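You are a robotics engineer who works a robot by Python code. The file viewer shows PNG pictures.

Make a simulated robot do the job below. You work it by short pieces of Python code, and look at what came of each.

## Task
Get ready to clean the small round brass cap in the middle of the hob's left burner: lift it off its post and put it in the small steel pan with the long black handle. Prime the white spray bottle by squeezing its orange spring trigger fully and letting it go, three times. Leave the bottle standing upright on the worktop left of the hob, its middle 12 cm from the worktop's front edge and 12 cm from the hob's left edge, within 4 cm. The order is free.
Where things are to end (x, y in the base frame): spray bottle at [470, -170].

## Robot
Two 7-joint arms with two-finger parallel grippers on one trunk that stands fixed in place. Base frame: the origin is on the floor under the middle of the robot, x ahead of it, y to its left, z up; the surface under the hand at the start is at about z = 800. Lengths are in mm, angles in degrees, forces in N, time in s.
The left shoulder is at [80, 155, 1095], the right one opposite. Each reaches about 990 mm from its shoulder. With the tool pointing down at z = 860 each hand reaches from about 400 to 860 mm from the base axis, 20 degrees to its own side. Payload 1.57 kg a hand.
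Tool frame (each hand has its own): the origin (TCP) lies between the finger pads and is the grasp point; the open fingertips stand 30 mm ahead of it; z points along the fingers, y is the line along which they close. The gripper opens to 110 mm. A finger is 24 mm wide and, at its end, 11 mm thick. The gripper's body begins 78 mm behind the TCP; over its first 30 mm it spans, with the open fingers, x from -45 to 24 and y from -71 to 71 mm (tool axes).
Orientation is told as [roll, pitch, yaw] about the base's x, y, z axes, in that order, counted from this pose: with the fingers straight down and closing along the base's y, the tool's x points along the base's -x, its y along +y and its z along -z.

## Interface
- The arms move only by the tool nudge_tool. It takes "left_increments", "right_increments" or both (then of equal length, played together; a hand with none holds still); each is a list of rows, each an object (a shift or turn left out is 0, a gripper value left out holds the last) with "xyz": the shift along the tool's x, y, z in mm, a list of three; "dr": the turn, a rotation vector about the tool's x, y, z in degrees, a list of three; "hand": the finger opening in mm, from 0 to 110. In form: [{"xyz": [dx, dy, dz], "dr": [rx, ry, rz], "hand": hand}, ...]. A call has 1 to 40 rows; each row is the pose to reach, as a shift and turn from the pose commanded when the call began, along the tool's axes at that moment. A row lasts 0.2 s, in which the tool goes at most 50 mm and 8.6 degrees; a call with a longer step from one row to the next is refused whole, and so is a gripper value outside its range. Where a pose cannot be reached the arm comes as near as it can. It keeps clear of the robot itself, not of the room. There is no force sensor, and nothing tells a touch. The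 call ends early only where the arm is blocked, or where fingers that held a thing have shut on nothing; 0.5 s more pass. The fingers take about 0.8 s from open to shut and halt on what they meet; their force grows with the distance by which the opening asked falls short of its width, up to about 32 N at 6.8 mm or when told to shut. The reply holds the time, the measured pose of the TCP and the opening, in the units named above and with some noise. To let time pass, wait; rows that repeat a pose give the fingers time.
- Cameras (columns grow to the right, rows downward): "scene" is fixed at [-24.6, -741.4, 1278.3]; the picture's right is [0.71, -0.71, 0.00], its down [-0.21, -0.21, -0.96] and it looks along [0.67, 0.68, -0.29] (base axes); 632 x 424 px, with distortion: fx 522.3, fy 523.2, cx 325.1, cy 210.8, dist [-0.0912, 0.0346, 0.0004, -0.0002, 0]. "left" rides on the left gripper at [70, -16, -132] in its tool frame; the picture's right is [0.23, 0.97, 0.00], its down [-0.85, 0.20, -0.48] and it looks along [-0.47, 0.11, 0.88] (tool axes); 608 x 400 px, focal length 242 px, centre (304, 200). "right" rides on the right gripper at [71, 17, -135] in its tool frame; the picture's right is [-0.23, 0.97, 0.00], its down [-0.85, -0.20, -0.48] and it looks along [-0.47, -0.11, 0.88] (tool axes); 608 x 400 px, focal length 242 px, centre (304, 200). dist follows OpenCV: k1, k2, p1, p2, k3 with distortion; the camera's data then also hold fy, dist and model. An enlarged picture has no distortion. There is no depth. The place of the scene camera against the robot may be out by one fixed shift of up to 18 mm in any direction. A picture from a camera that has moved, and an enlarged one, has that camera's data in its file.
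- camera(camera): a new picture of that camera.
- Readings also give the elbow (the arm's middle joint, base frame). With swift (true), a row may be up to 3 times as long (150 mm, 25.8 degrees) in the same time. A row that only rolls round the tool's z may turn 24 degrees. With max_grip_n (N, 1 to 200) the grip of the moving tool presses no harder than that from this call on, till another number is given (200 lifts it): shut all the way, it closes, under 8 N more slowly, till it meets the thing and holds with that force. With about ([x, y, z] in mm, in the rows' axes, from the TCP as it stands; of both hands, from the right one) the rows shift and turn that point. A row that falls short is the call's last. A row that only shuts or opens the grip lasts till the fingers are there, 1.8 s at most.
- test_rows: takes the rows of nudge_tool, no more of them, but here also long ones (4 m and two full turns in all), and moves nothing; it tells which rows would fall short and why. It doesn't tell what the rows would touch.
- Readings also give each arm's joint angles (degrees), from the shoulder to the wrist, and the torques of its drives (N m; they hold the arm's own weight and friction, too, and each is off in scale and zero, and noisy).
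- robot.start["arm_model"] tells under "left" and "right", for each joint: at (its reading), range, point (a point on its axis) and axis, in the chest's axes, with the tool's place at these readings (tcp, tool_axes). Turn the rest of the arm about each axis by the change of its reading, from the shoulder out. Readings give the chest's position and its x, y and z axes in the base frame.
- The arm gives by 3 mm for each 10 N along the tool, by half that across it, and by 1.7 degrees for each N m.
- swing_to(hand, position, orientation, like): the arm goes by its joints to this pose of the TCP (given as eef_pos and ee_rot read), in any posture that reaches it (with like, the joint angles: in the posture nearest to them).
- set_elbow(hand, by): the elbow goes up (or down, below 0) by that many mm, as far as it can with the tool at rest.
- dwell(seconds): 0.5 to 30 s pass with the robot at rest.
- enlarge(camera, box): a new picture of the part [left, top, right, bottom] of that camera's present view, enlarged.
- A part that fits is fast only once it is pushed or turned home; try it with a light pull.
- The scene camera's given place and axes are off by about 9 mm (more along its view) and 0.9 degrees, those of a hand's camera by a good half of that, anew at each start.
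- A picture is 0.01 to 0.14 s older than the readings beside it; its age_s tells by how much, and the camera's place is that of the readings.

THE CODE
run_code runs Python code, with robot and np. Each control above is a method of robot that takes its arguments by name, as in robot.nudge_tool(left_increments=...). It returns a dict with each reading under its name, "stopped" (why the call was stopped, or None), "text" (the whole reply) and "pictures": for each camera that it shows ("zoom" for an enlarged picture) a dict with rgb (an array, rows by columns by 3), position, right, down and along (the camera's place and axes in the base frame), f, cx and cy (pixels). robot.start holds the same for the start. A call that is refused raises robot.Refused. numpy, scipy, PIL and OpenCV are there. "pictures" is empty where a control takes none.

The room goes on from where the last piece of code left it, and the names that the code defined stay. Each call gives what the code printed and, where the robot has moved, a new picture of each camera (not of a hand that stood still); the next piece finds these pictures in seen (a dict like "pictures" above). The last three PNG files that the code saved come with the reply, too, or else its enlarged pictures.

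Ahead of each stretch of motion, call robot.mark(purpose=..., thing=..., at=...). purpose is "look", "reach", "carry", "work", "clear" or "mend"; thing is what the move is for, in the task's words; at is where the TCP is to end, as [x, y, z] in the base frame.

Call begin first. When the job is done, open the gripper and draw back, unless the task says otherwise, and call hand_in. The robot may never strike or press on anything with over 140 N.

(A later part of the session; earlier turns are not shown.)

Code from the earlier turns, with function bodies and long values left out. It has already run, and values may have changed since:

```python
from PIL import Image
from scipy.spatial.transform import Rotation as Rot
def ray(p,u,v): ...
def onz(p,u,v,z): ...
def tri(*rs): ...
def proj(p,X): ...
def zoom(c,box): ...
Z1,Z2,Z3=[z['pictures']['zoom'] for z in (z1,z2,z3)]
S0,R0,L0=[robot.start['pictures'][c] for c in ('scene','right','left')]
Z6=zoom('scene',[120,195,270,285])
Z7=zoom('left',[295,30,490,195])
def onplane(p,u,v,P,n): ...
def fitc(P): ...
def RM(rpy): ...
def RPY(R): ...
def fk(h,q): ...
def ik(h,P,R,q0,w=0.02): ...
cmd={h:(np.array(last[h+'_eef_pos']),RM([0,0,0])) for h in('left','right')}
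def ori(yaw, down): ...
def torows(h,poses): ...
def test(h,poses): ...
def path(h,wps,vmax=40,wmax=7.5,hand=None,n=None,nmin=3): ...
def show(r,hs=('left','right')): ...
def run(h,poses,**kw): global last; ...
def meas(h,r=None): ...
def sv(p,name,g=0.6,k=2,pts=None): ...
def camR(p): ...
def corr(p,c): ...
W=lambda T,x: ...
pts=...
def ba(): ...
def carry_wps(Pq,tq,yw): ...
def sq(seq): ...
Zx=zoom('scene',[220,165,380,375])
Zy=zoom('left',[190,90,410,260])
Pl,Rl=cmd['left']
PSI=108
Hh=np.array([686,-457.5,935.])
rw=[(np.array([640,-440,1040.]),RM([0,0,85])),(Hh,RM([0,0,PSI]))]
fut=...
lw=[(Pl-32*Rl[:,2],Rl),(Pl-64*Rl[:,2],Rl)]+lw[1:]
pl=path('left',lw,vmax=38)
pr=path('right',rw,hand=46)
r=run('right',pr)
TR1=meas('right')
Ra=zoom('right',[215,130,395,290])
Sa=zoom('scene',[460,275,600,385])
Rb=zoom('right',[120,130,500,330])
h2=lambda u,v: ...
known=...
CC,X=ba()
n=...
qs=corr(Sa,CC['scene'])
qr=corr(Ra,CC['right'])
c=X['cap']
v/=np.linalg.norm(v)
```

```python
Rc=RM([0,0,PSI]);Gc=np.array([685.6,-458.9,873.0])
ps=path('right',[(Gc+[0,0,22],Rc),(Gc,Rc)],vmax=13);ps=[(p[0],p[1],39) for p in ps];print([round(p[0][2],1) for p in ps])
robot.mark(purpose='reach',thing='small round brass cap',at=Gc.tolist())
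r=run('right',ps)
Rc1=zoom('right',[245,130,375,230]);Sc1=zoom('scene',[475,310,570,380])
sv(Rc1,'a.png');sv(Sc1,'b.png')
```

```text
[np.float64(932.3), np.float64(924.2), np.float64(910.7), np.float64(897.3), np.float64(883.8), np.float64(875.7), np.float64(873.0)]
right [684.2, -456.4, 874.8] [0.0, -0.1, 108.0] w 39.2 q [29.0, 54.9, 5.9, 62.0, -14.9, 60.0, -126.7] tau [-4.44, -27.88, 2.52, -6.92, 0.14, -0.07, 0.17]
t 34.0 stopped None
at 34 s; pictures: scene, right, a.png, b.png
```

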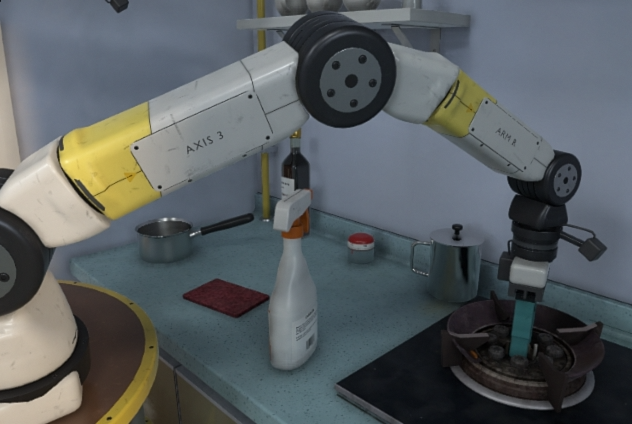

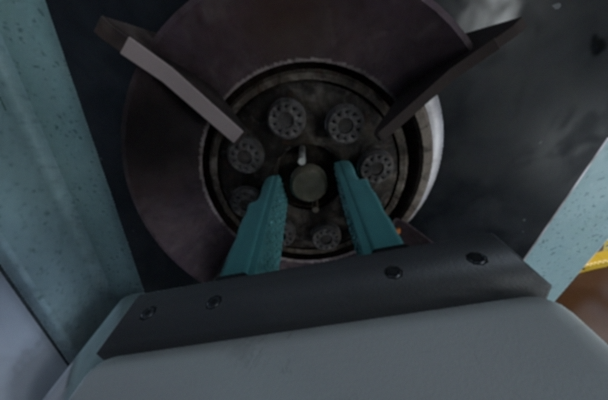

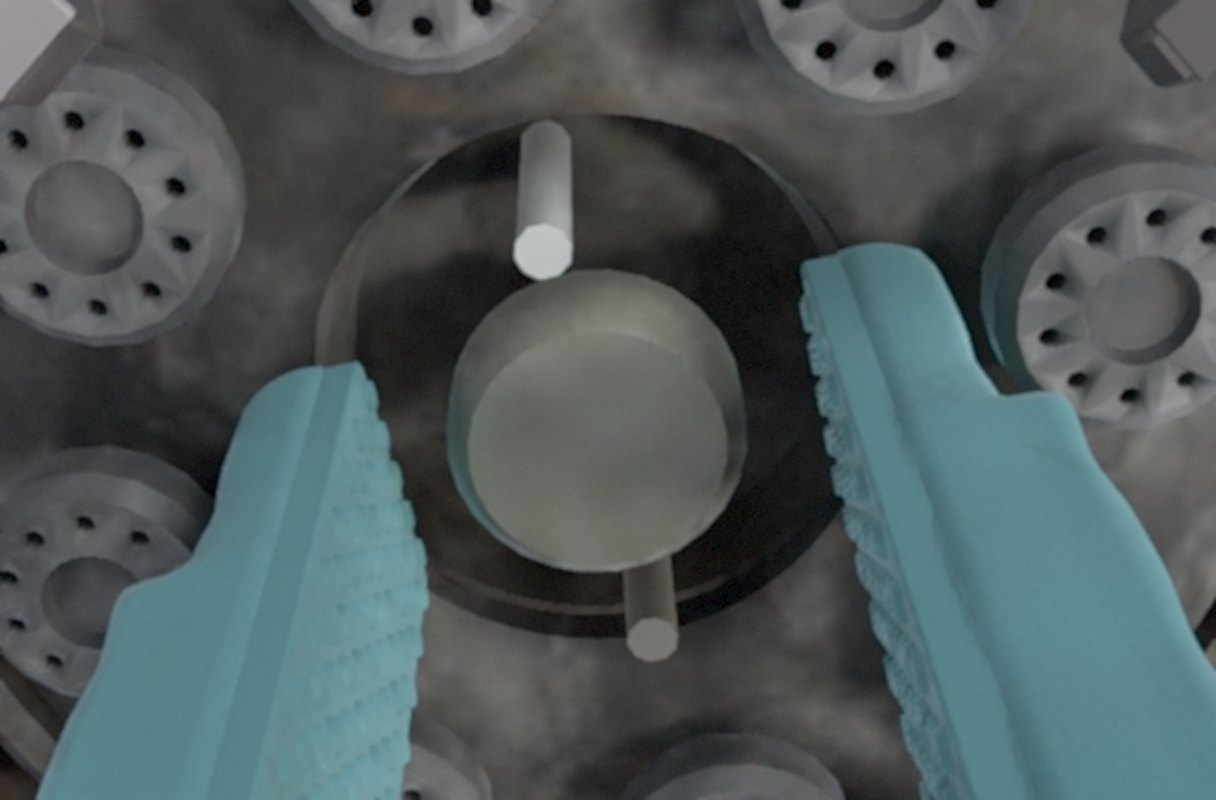

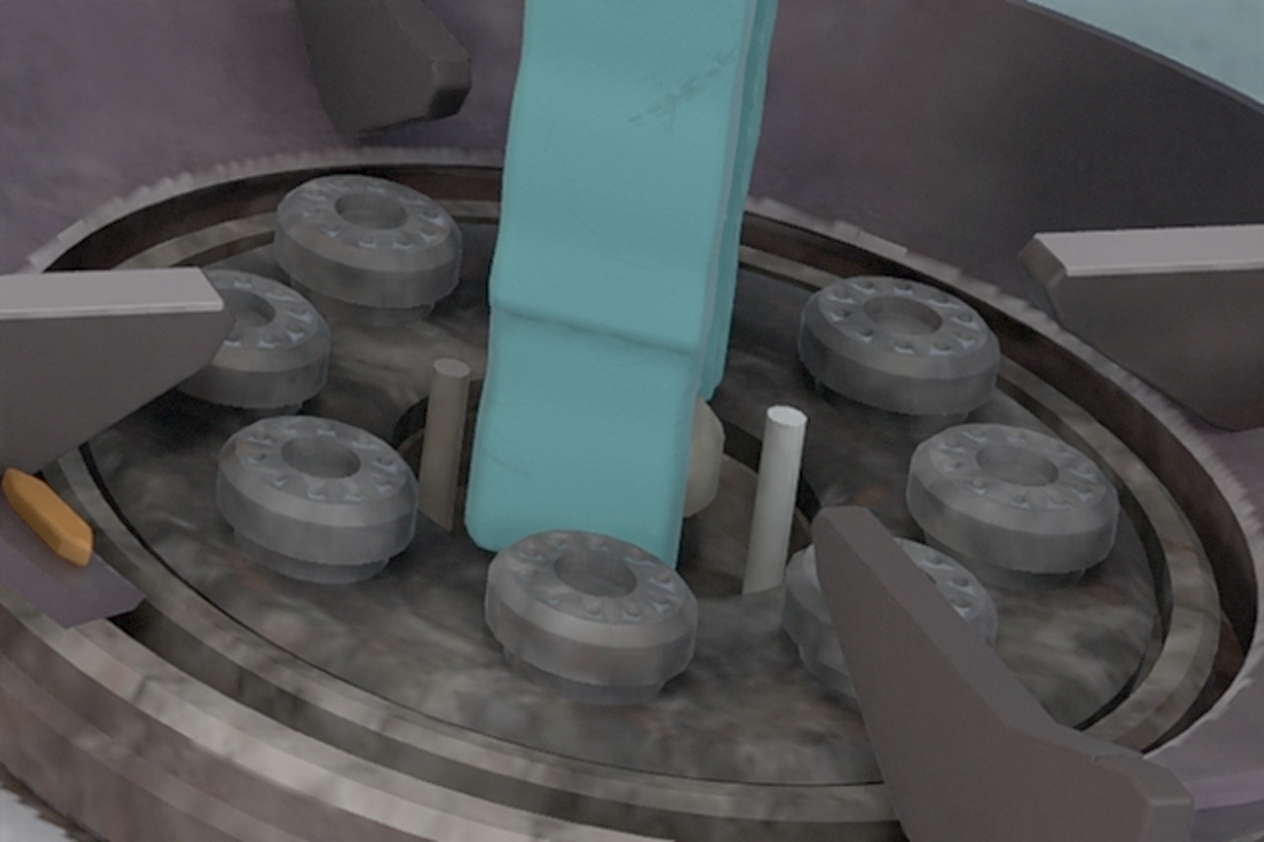

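```python
G2=Gc+[0.3,-1.0,-1.8]
robot.mark(purpose='reach',thing='small round brass cap',at=G2.tolist())
r=run('right',[(G2,Rc,34),(G2,Rc,0)],max_grip_n=24);Tg=meas('right')
assert 24<r['right_gripper_width']<32
robot.mark(purpose='carry',thing='small round brass cap',at=[547,380,838])
r=run('right',[(G2+[0,0,dz],Rc) for dz in (3,9,18,32,50)])
Rc2=zoom('right',[245,120,375,230]);Sc2=zoom('scene',[470,290,580,380])
sv(Rc2,'a.png');sv(Sc2,'b.png')
```

```text
right [685.5, -459.4, 873.2] [0.0, 0.0, 108.0] w 26.1 q [29.1, 55.2, 5.9, 61.7, -14.9, 60.0, -126.8] tau [-3.68, -27.5, 2.36, -7.18, 0.1, 0.07, 0.12]
t 35.4 stopped None
right [685.8, -460.4, 922.8] [0.0, 0.0, 108.0] w 26.1 q [28.7, 51.7, 6.4, 60.3, -14.6, 64.9, -127.1] tau [-4.01, -27.18, 2.49, -7.83, 0.22, 0.07, 0.1]
t 36.8 stopped None
at 37 s; pictures: scene, right, a.png, b.png
```

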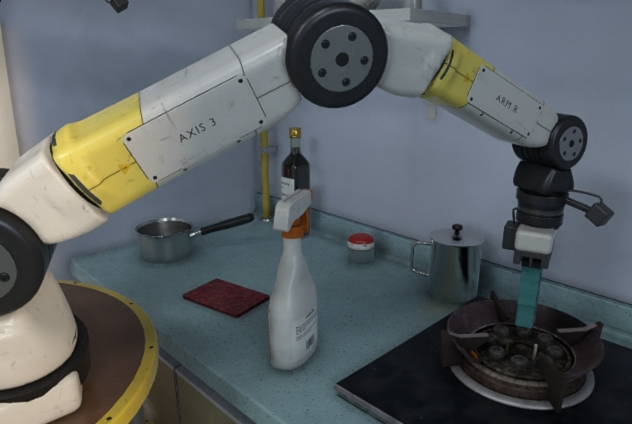

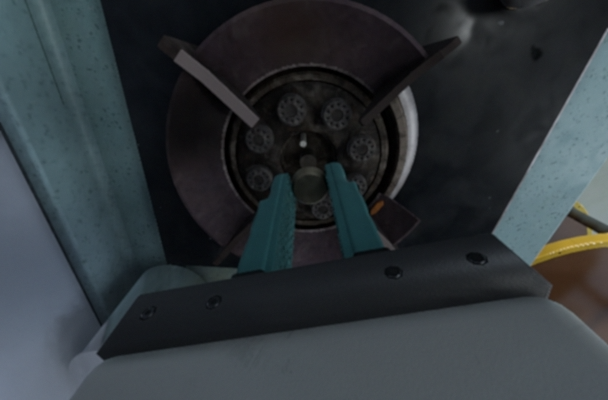

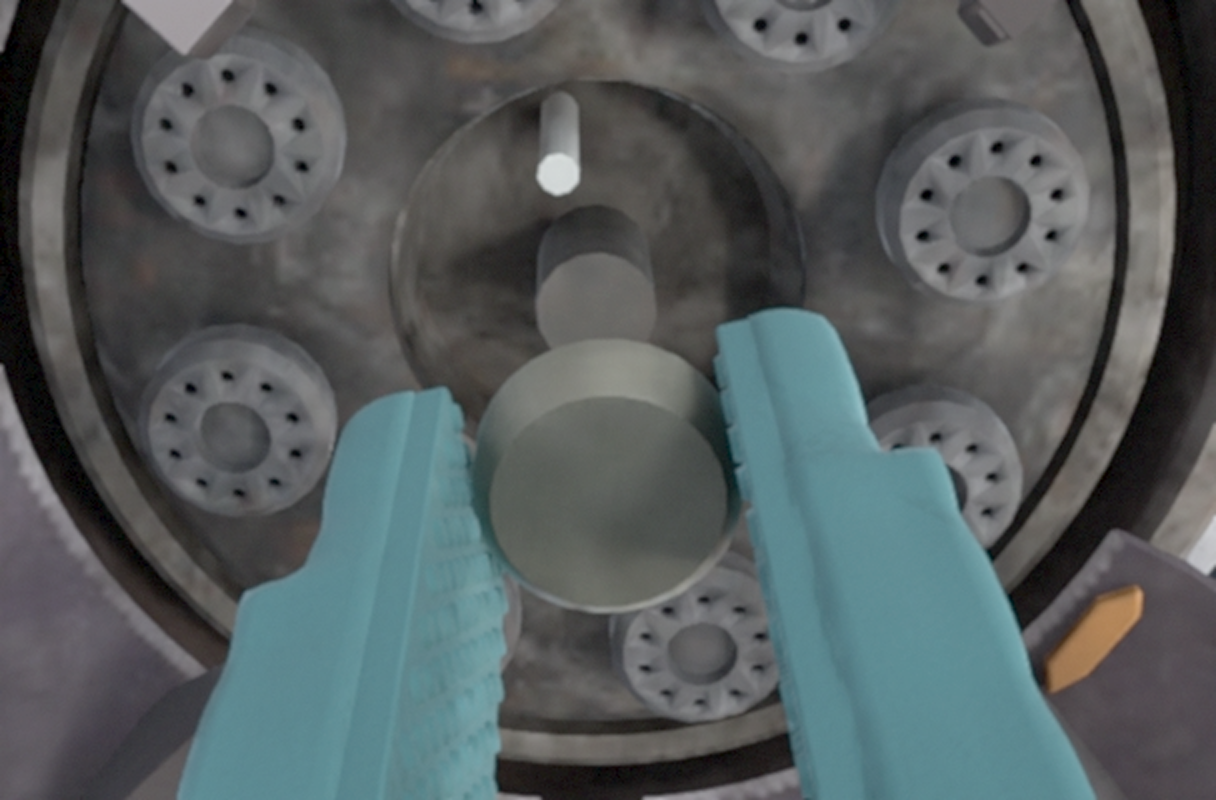

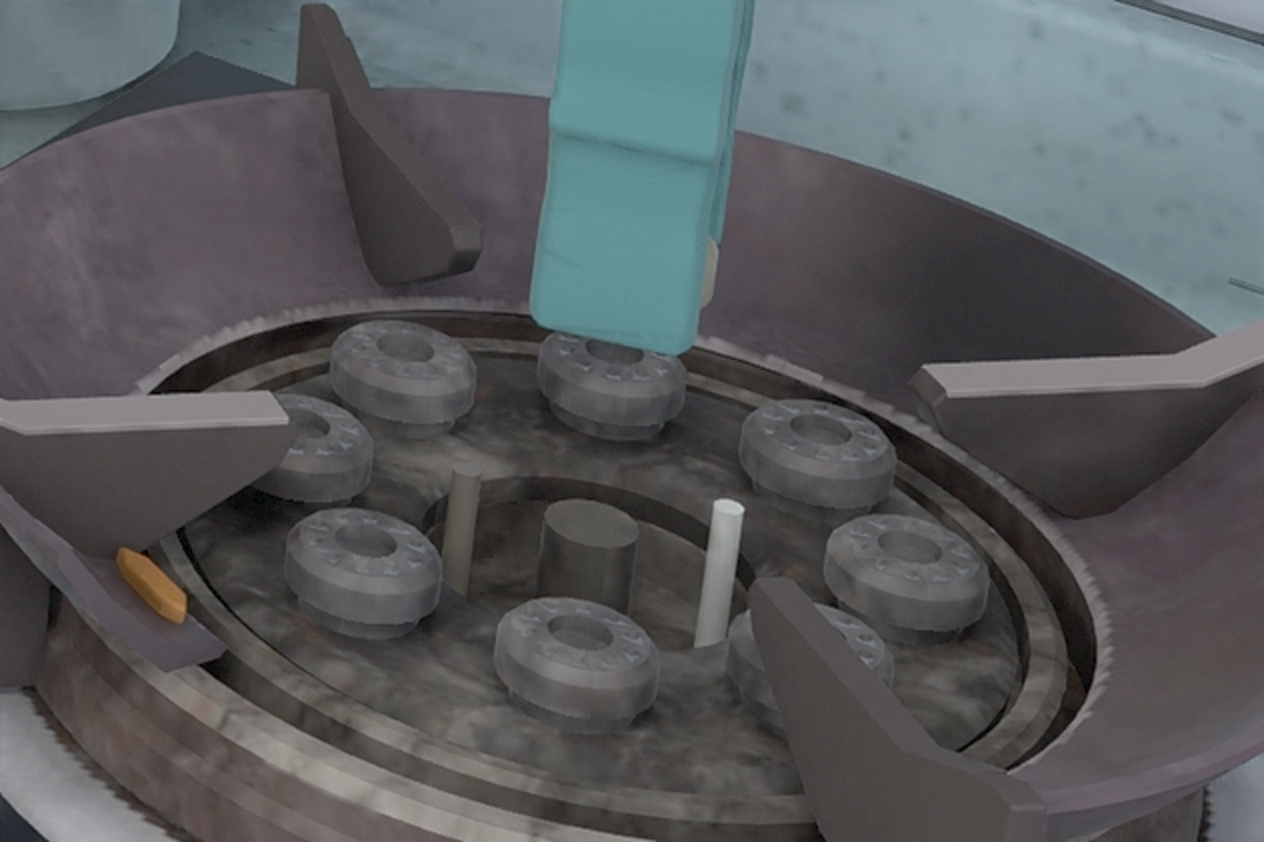

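```python
Hp=np.array([546,380,935.])
ps=path('right',[(np.array([682,-390,970.]),Rc),(np.array([662,-170,985.]),Rc),(np.array([600,150,970.]),Rc),(Hp,Rc)],vmax=42)
t=test('right',ps+[([546,380,835],Rc)]);print(len(ps),t);assert t.startswith('every')
robot.mark(purpose='carry',thing='small round brass cap',at=[546,380,838])
r=run('right',ps);print(r['right_elbow']);TR2=meas('right')
Rp=zoom('right',[190,60,440,270]);Sp=zoom('scene',[115,170,235,275])
sv(Rp,'a.png');sv(Sp,'b.png')
```

```text
23 every row is in reach
right [545.4, 381.2, 935.5] [-0.1, 0.1, 108.0] w 26.1 q [-45.8, 68.9, 10.3, 45.7, -16.2, 73.5, -52.2] tau [-3.11, -29.46, 2.23, -7.57, 0.12, -0.04, 0.09]
t 42.5 stopped None
[340.2, 100.0, 1246.9]
at 43 s; pictures: scene, right, left, a.png, b.png
```

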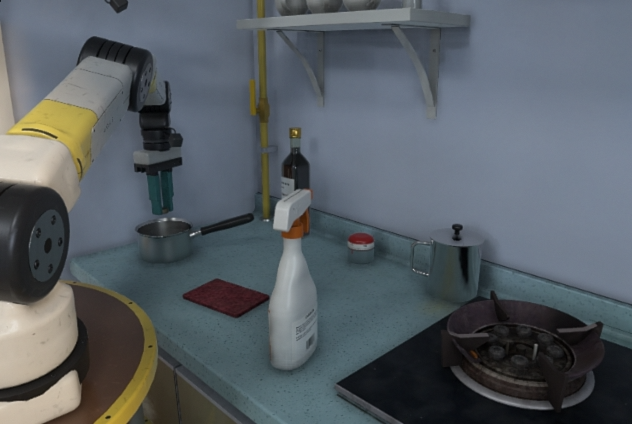

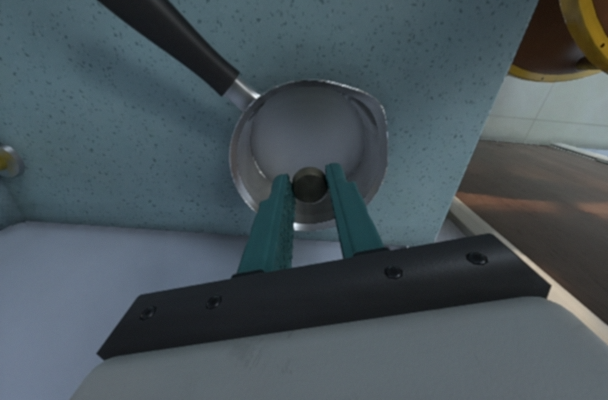

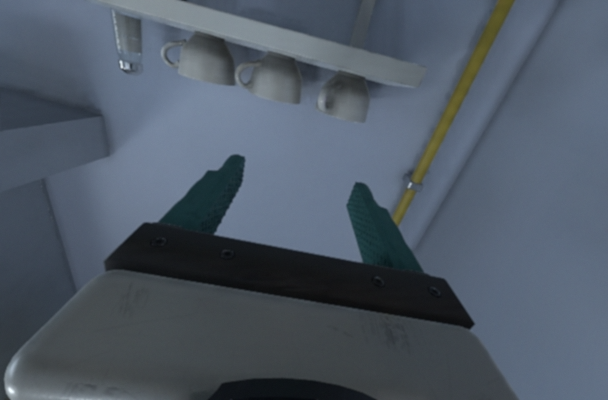

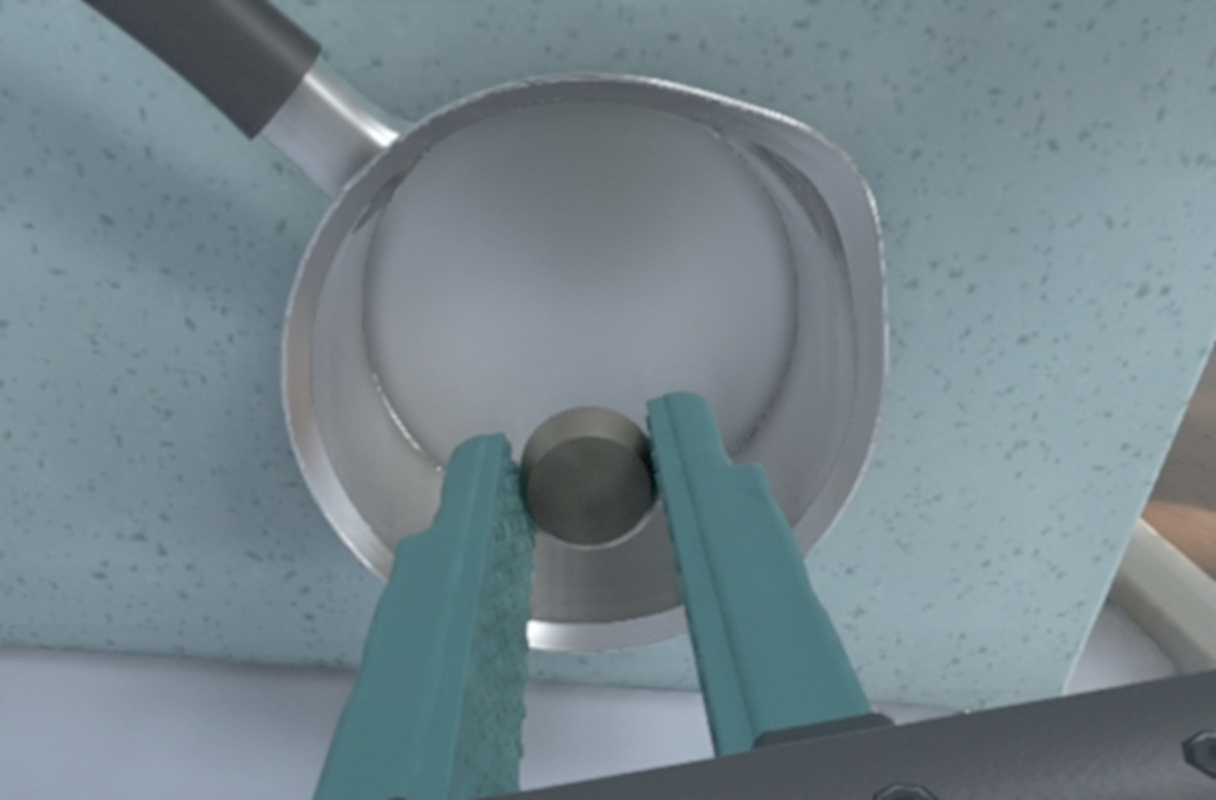

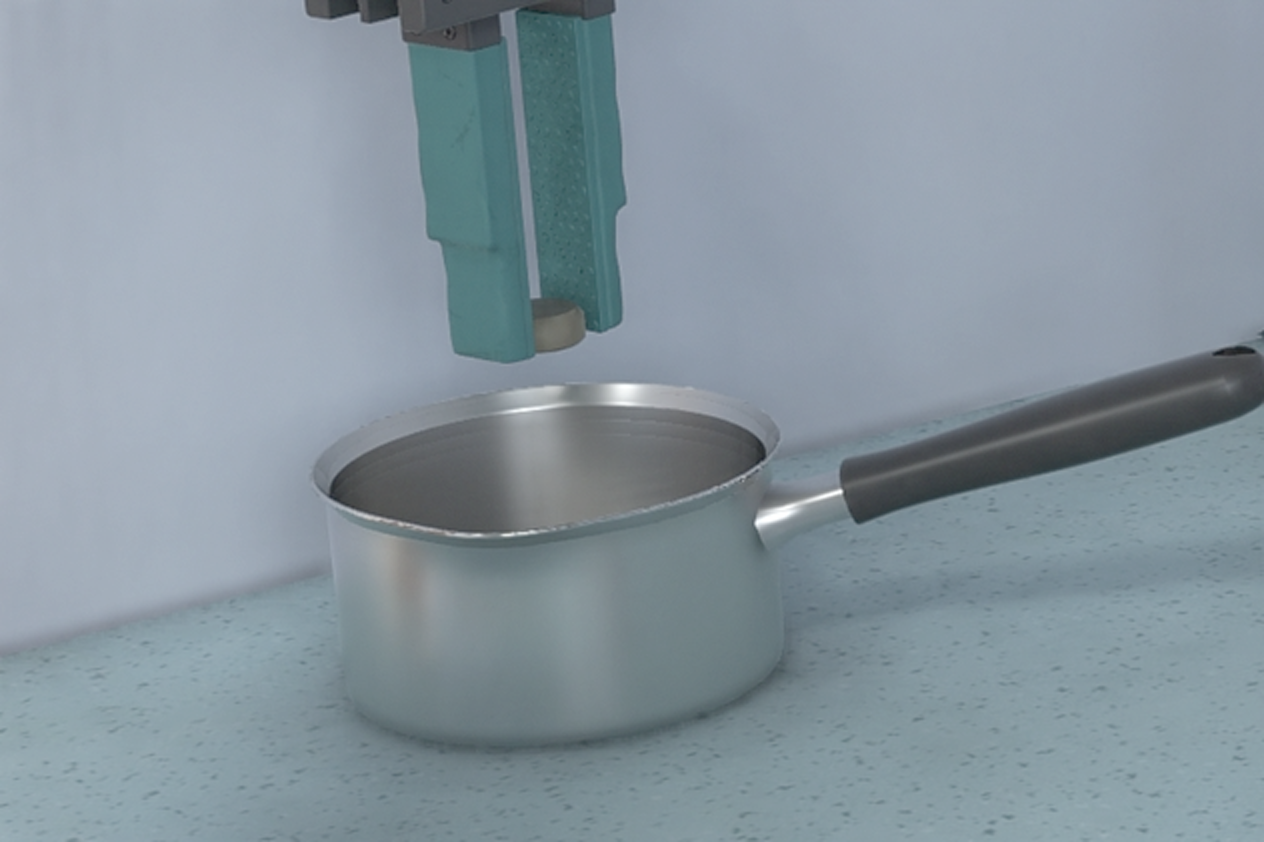

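```python
qr=corr(Rp,CC['right']);ql=corr(Z7,CC['left']);qs=corr(Sp,CC['scene'])
for z in (868,872,876):
    print('rim',z,fitc([onz(qr,*h2(u,v),z) for u,v in [(590,73),(450,102),(335,200),(282,360),(310,490),(380,577),(580,652),(840,515),(885,400)]]),
      fitc([onz(ql,u,v,z) for u,v in [(410,41),(470,66),(499,135),(480,205),(430,259),(360,282),(300,260),(271,190)]]))
for z in (800,806,812):
    print('floor',z,fitc([onz(qr,*h2(u,v),z) for u,v in [(364,300),(377,382),(410,440),(750,438),(797,320),(780,215),(722,137),(378,225)]]),
      fitc([onz(ql,u,v,z) for u,v in [(395,64),(425,95),(435,140),(420,190),(395,219),(355,245),(320,251)]]))
print('finger tips mid',proj(qs,W(TR2,[0,0,30]))*2,proj(qs,W(TR2,[11,24,30]))*2,proj(qs,W(TR2,[-11,24,30]))*2)
c=np.array([546,380,800.]);v=c-qs['position'];v[2]=0;v/=np.linalg.norm(v)
print('base front',onplane(qs,*h2(565,743),c-v*60,v),'cap bottom',onplane(qs,*h2(540,352),TR2[0]-v*14,v))
```

```text
rim 868 (array([544.6, 383.8]), np.float64(69.9), np.float64(0.17)) (array([547.4, 385.4]), np.float64(69.0), np.float64(0.43))
rim 872 (array([544.8, 382.3]), np.float64(68.5), np.float64(0.17)) (array([547.4, 383.5]), np.float64(68.3), np.float64(0.43))
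rim 876 (array([545. , 380.8]), np.float64(67.1), np.float64(0.16)) (array([547.4, 381.6]), np.float64(67.6), np.float64(0.42))
floor 800 (array([544.5, 384.8]), np.float64(64.6), np.float64(0.19)) (array([546.3, 384.7]), np.float64(64.8), np.float64(0.54))
floor 806 (array([544.7, 383. ]), np.float64(63.1), np.float64(0.19)) (array([546.3, 382.3]), np.float64(63.9), np.float64(0.53))
floor 812 (array([544.9, 381.3]), np.float64(61.7), np.float64(0.18)) (array([546.3, 379.9]), np.float64(63.1), np.float64(0.52))
finger tips mid [543.2 345. ] [512.4 371.2] [457.1 360.9]
base front [514.7 328.6 800.9] cap bottom [538.1 369.2 907.6]
at 43 s; pictures: none, as the robot has not moved
```

```python
Dp=np.array([545.5,381,833.])
robot.mark(purpose='carry',thing='small round brass cap',at=Dp.tolist())
ps=[(Hp+(Dp-Hp)*a,Rc) for a in (.07,.24,.47,.69,.85,.94,.98,1)]
r=run('right',ps)
Rq=zoom('right',[190,90,440,270]);sv(Rq,'a.png',k=1)
assert not r['stopped']
Up=np.array([540,355,990.])
robot.mark(purpose='clear',thing='small round brass cap',at=Up.tolist())
r=run('right',[(Dp,Rc,50)])
ps=path('right',[(Dp+[0,0,85],Rc),(Up,Rc)],vmax=34)
r=run('right',ps)
Rq2=zoom('right',[200,80,420,260]);sv(Rq2,'b.png')
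S9=robot.camera(camera='scene')['pictures']['scene']
Image.fromarray(np.vstack([S0['rgb'],S9['rgb']])).save('c.png')
```

```text
right [545.3, 380.4, 835.1] [-0.2, 0.0, 108.0] w 26.1 q [-44.9, 75.5, 9.5, 48.7, -17.2, 63.7, -51.5] tau [-2.98, -26.55, 2.35, -5.64, 0.14, -0.02, 0.14]
t 44.4 stopped None
right [544.8, 381.7, 835.2] [-0.1, 0.0, 108.0] w 49.7 q [-44.9, 75.6, 9.6, 48.6, -17.2, 63.8, -51.5] tau [-4.06, -26.16, 2.17, -6.2, 0.26, 0.17, 0.17]
t 45.2 stopped None
right [540.7, 355.9, 989.6] [-0.2, 0.0, 108.0] w 49.8 q [-44.4, 61.2, 10.9, 52.4, -16.0, 74.5, -52.5] tau [-3.54, -27.61, 2.58, -8.11, 0.2, 0.13, 0.12]
t 47.1 stopped None
at 47 s; pictures: scene, right, a.png, b.png, c.png
```

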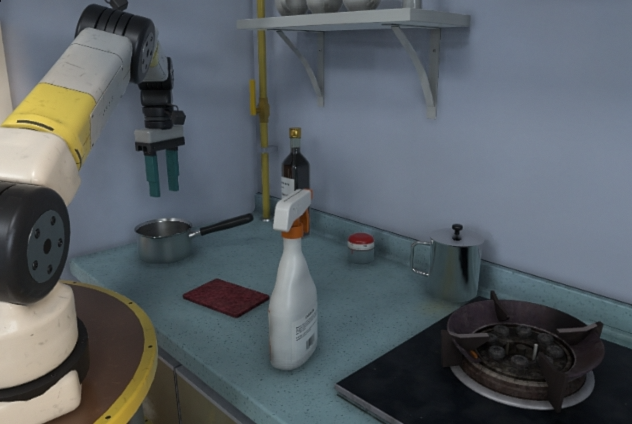

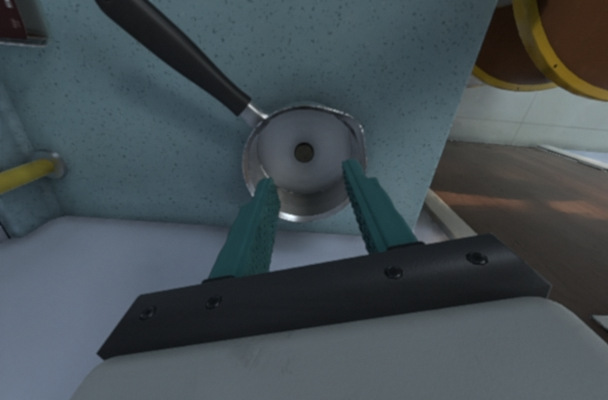

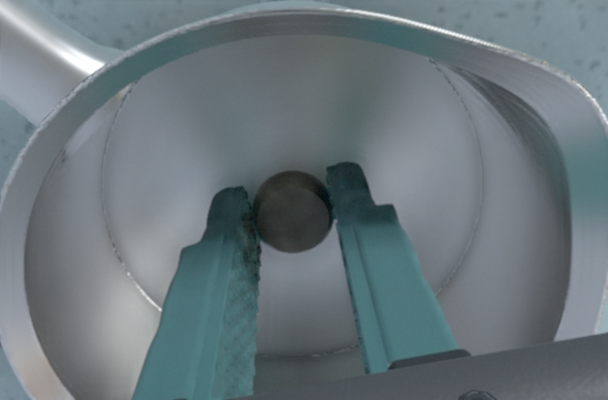

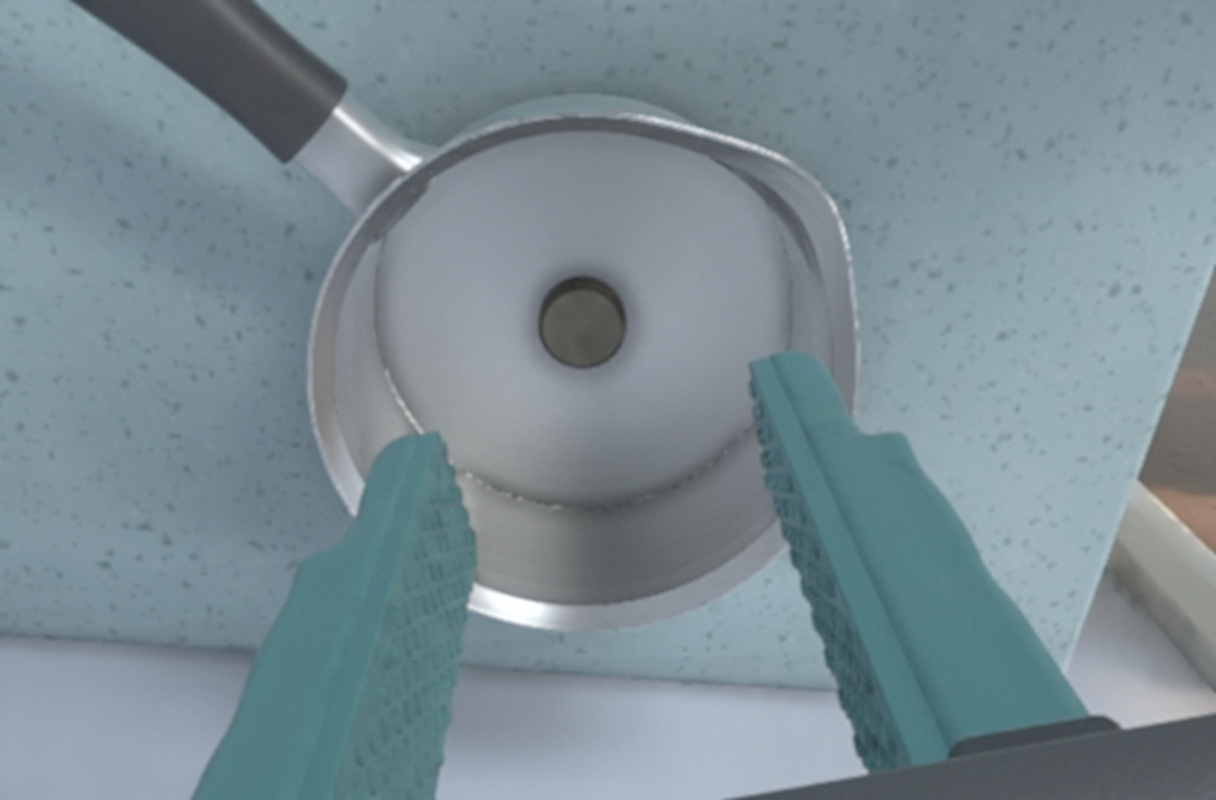

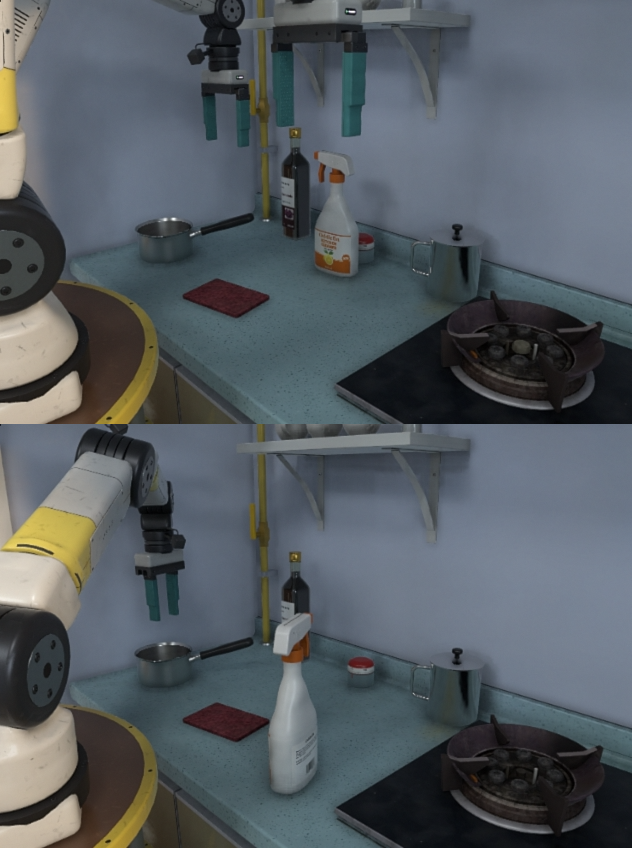

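```python
Sf=zoom('scene',[220,165,380,375]);qs=corr(Sf,CC['scene'])
print('collar',tri(ray(corr(Zx,CC['scene']),*h2(603,278)),ray(corr(Zy,CC['left']),*h2(514,525))))
q0=corr(S9,CC['scene'])
print('front edge',[onz(q0,u,v,800) for u,v in [(160,333),(265,415)]],'hob corner',X['hobc'])
sv(Sf,'a.png',pts=[proj(qs,[470,-170,z]) for z in (800,900,1009)])
```

```text
collar (array([ 474.6, -172.3, 1009. ]), [np.float64(0.3), np.float64(0.3)])
front edge [array([347.5,  43.3, 800. ]), array([ 344.8, -258.6,  800. ])] hob corner [ 450.3 -291.5  815.2]
at 47 s; pictures: a.png
```

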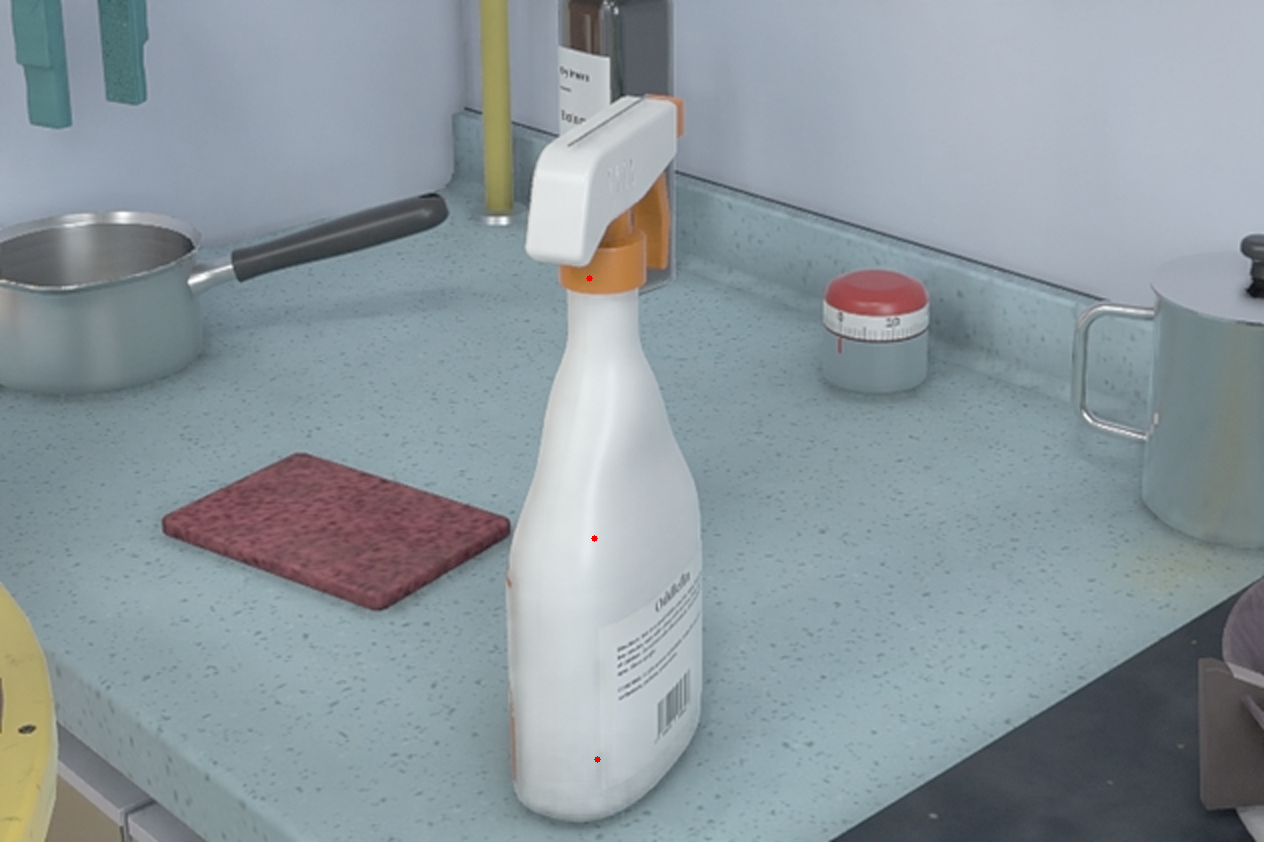

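Request:
hand_in()

```text
Handed in.
```

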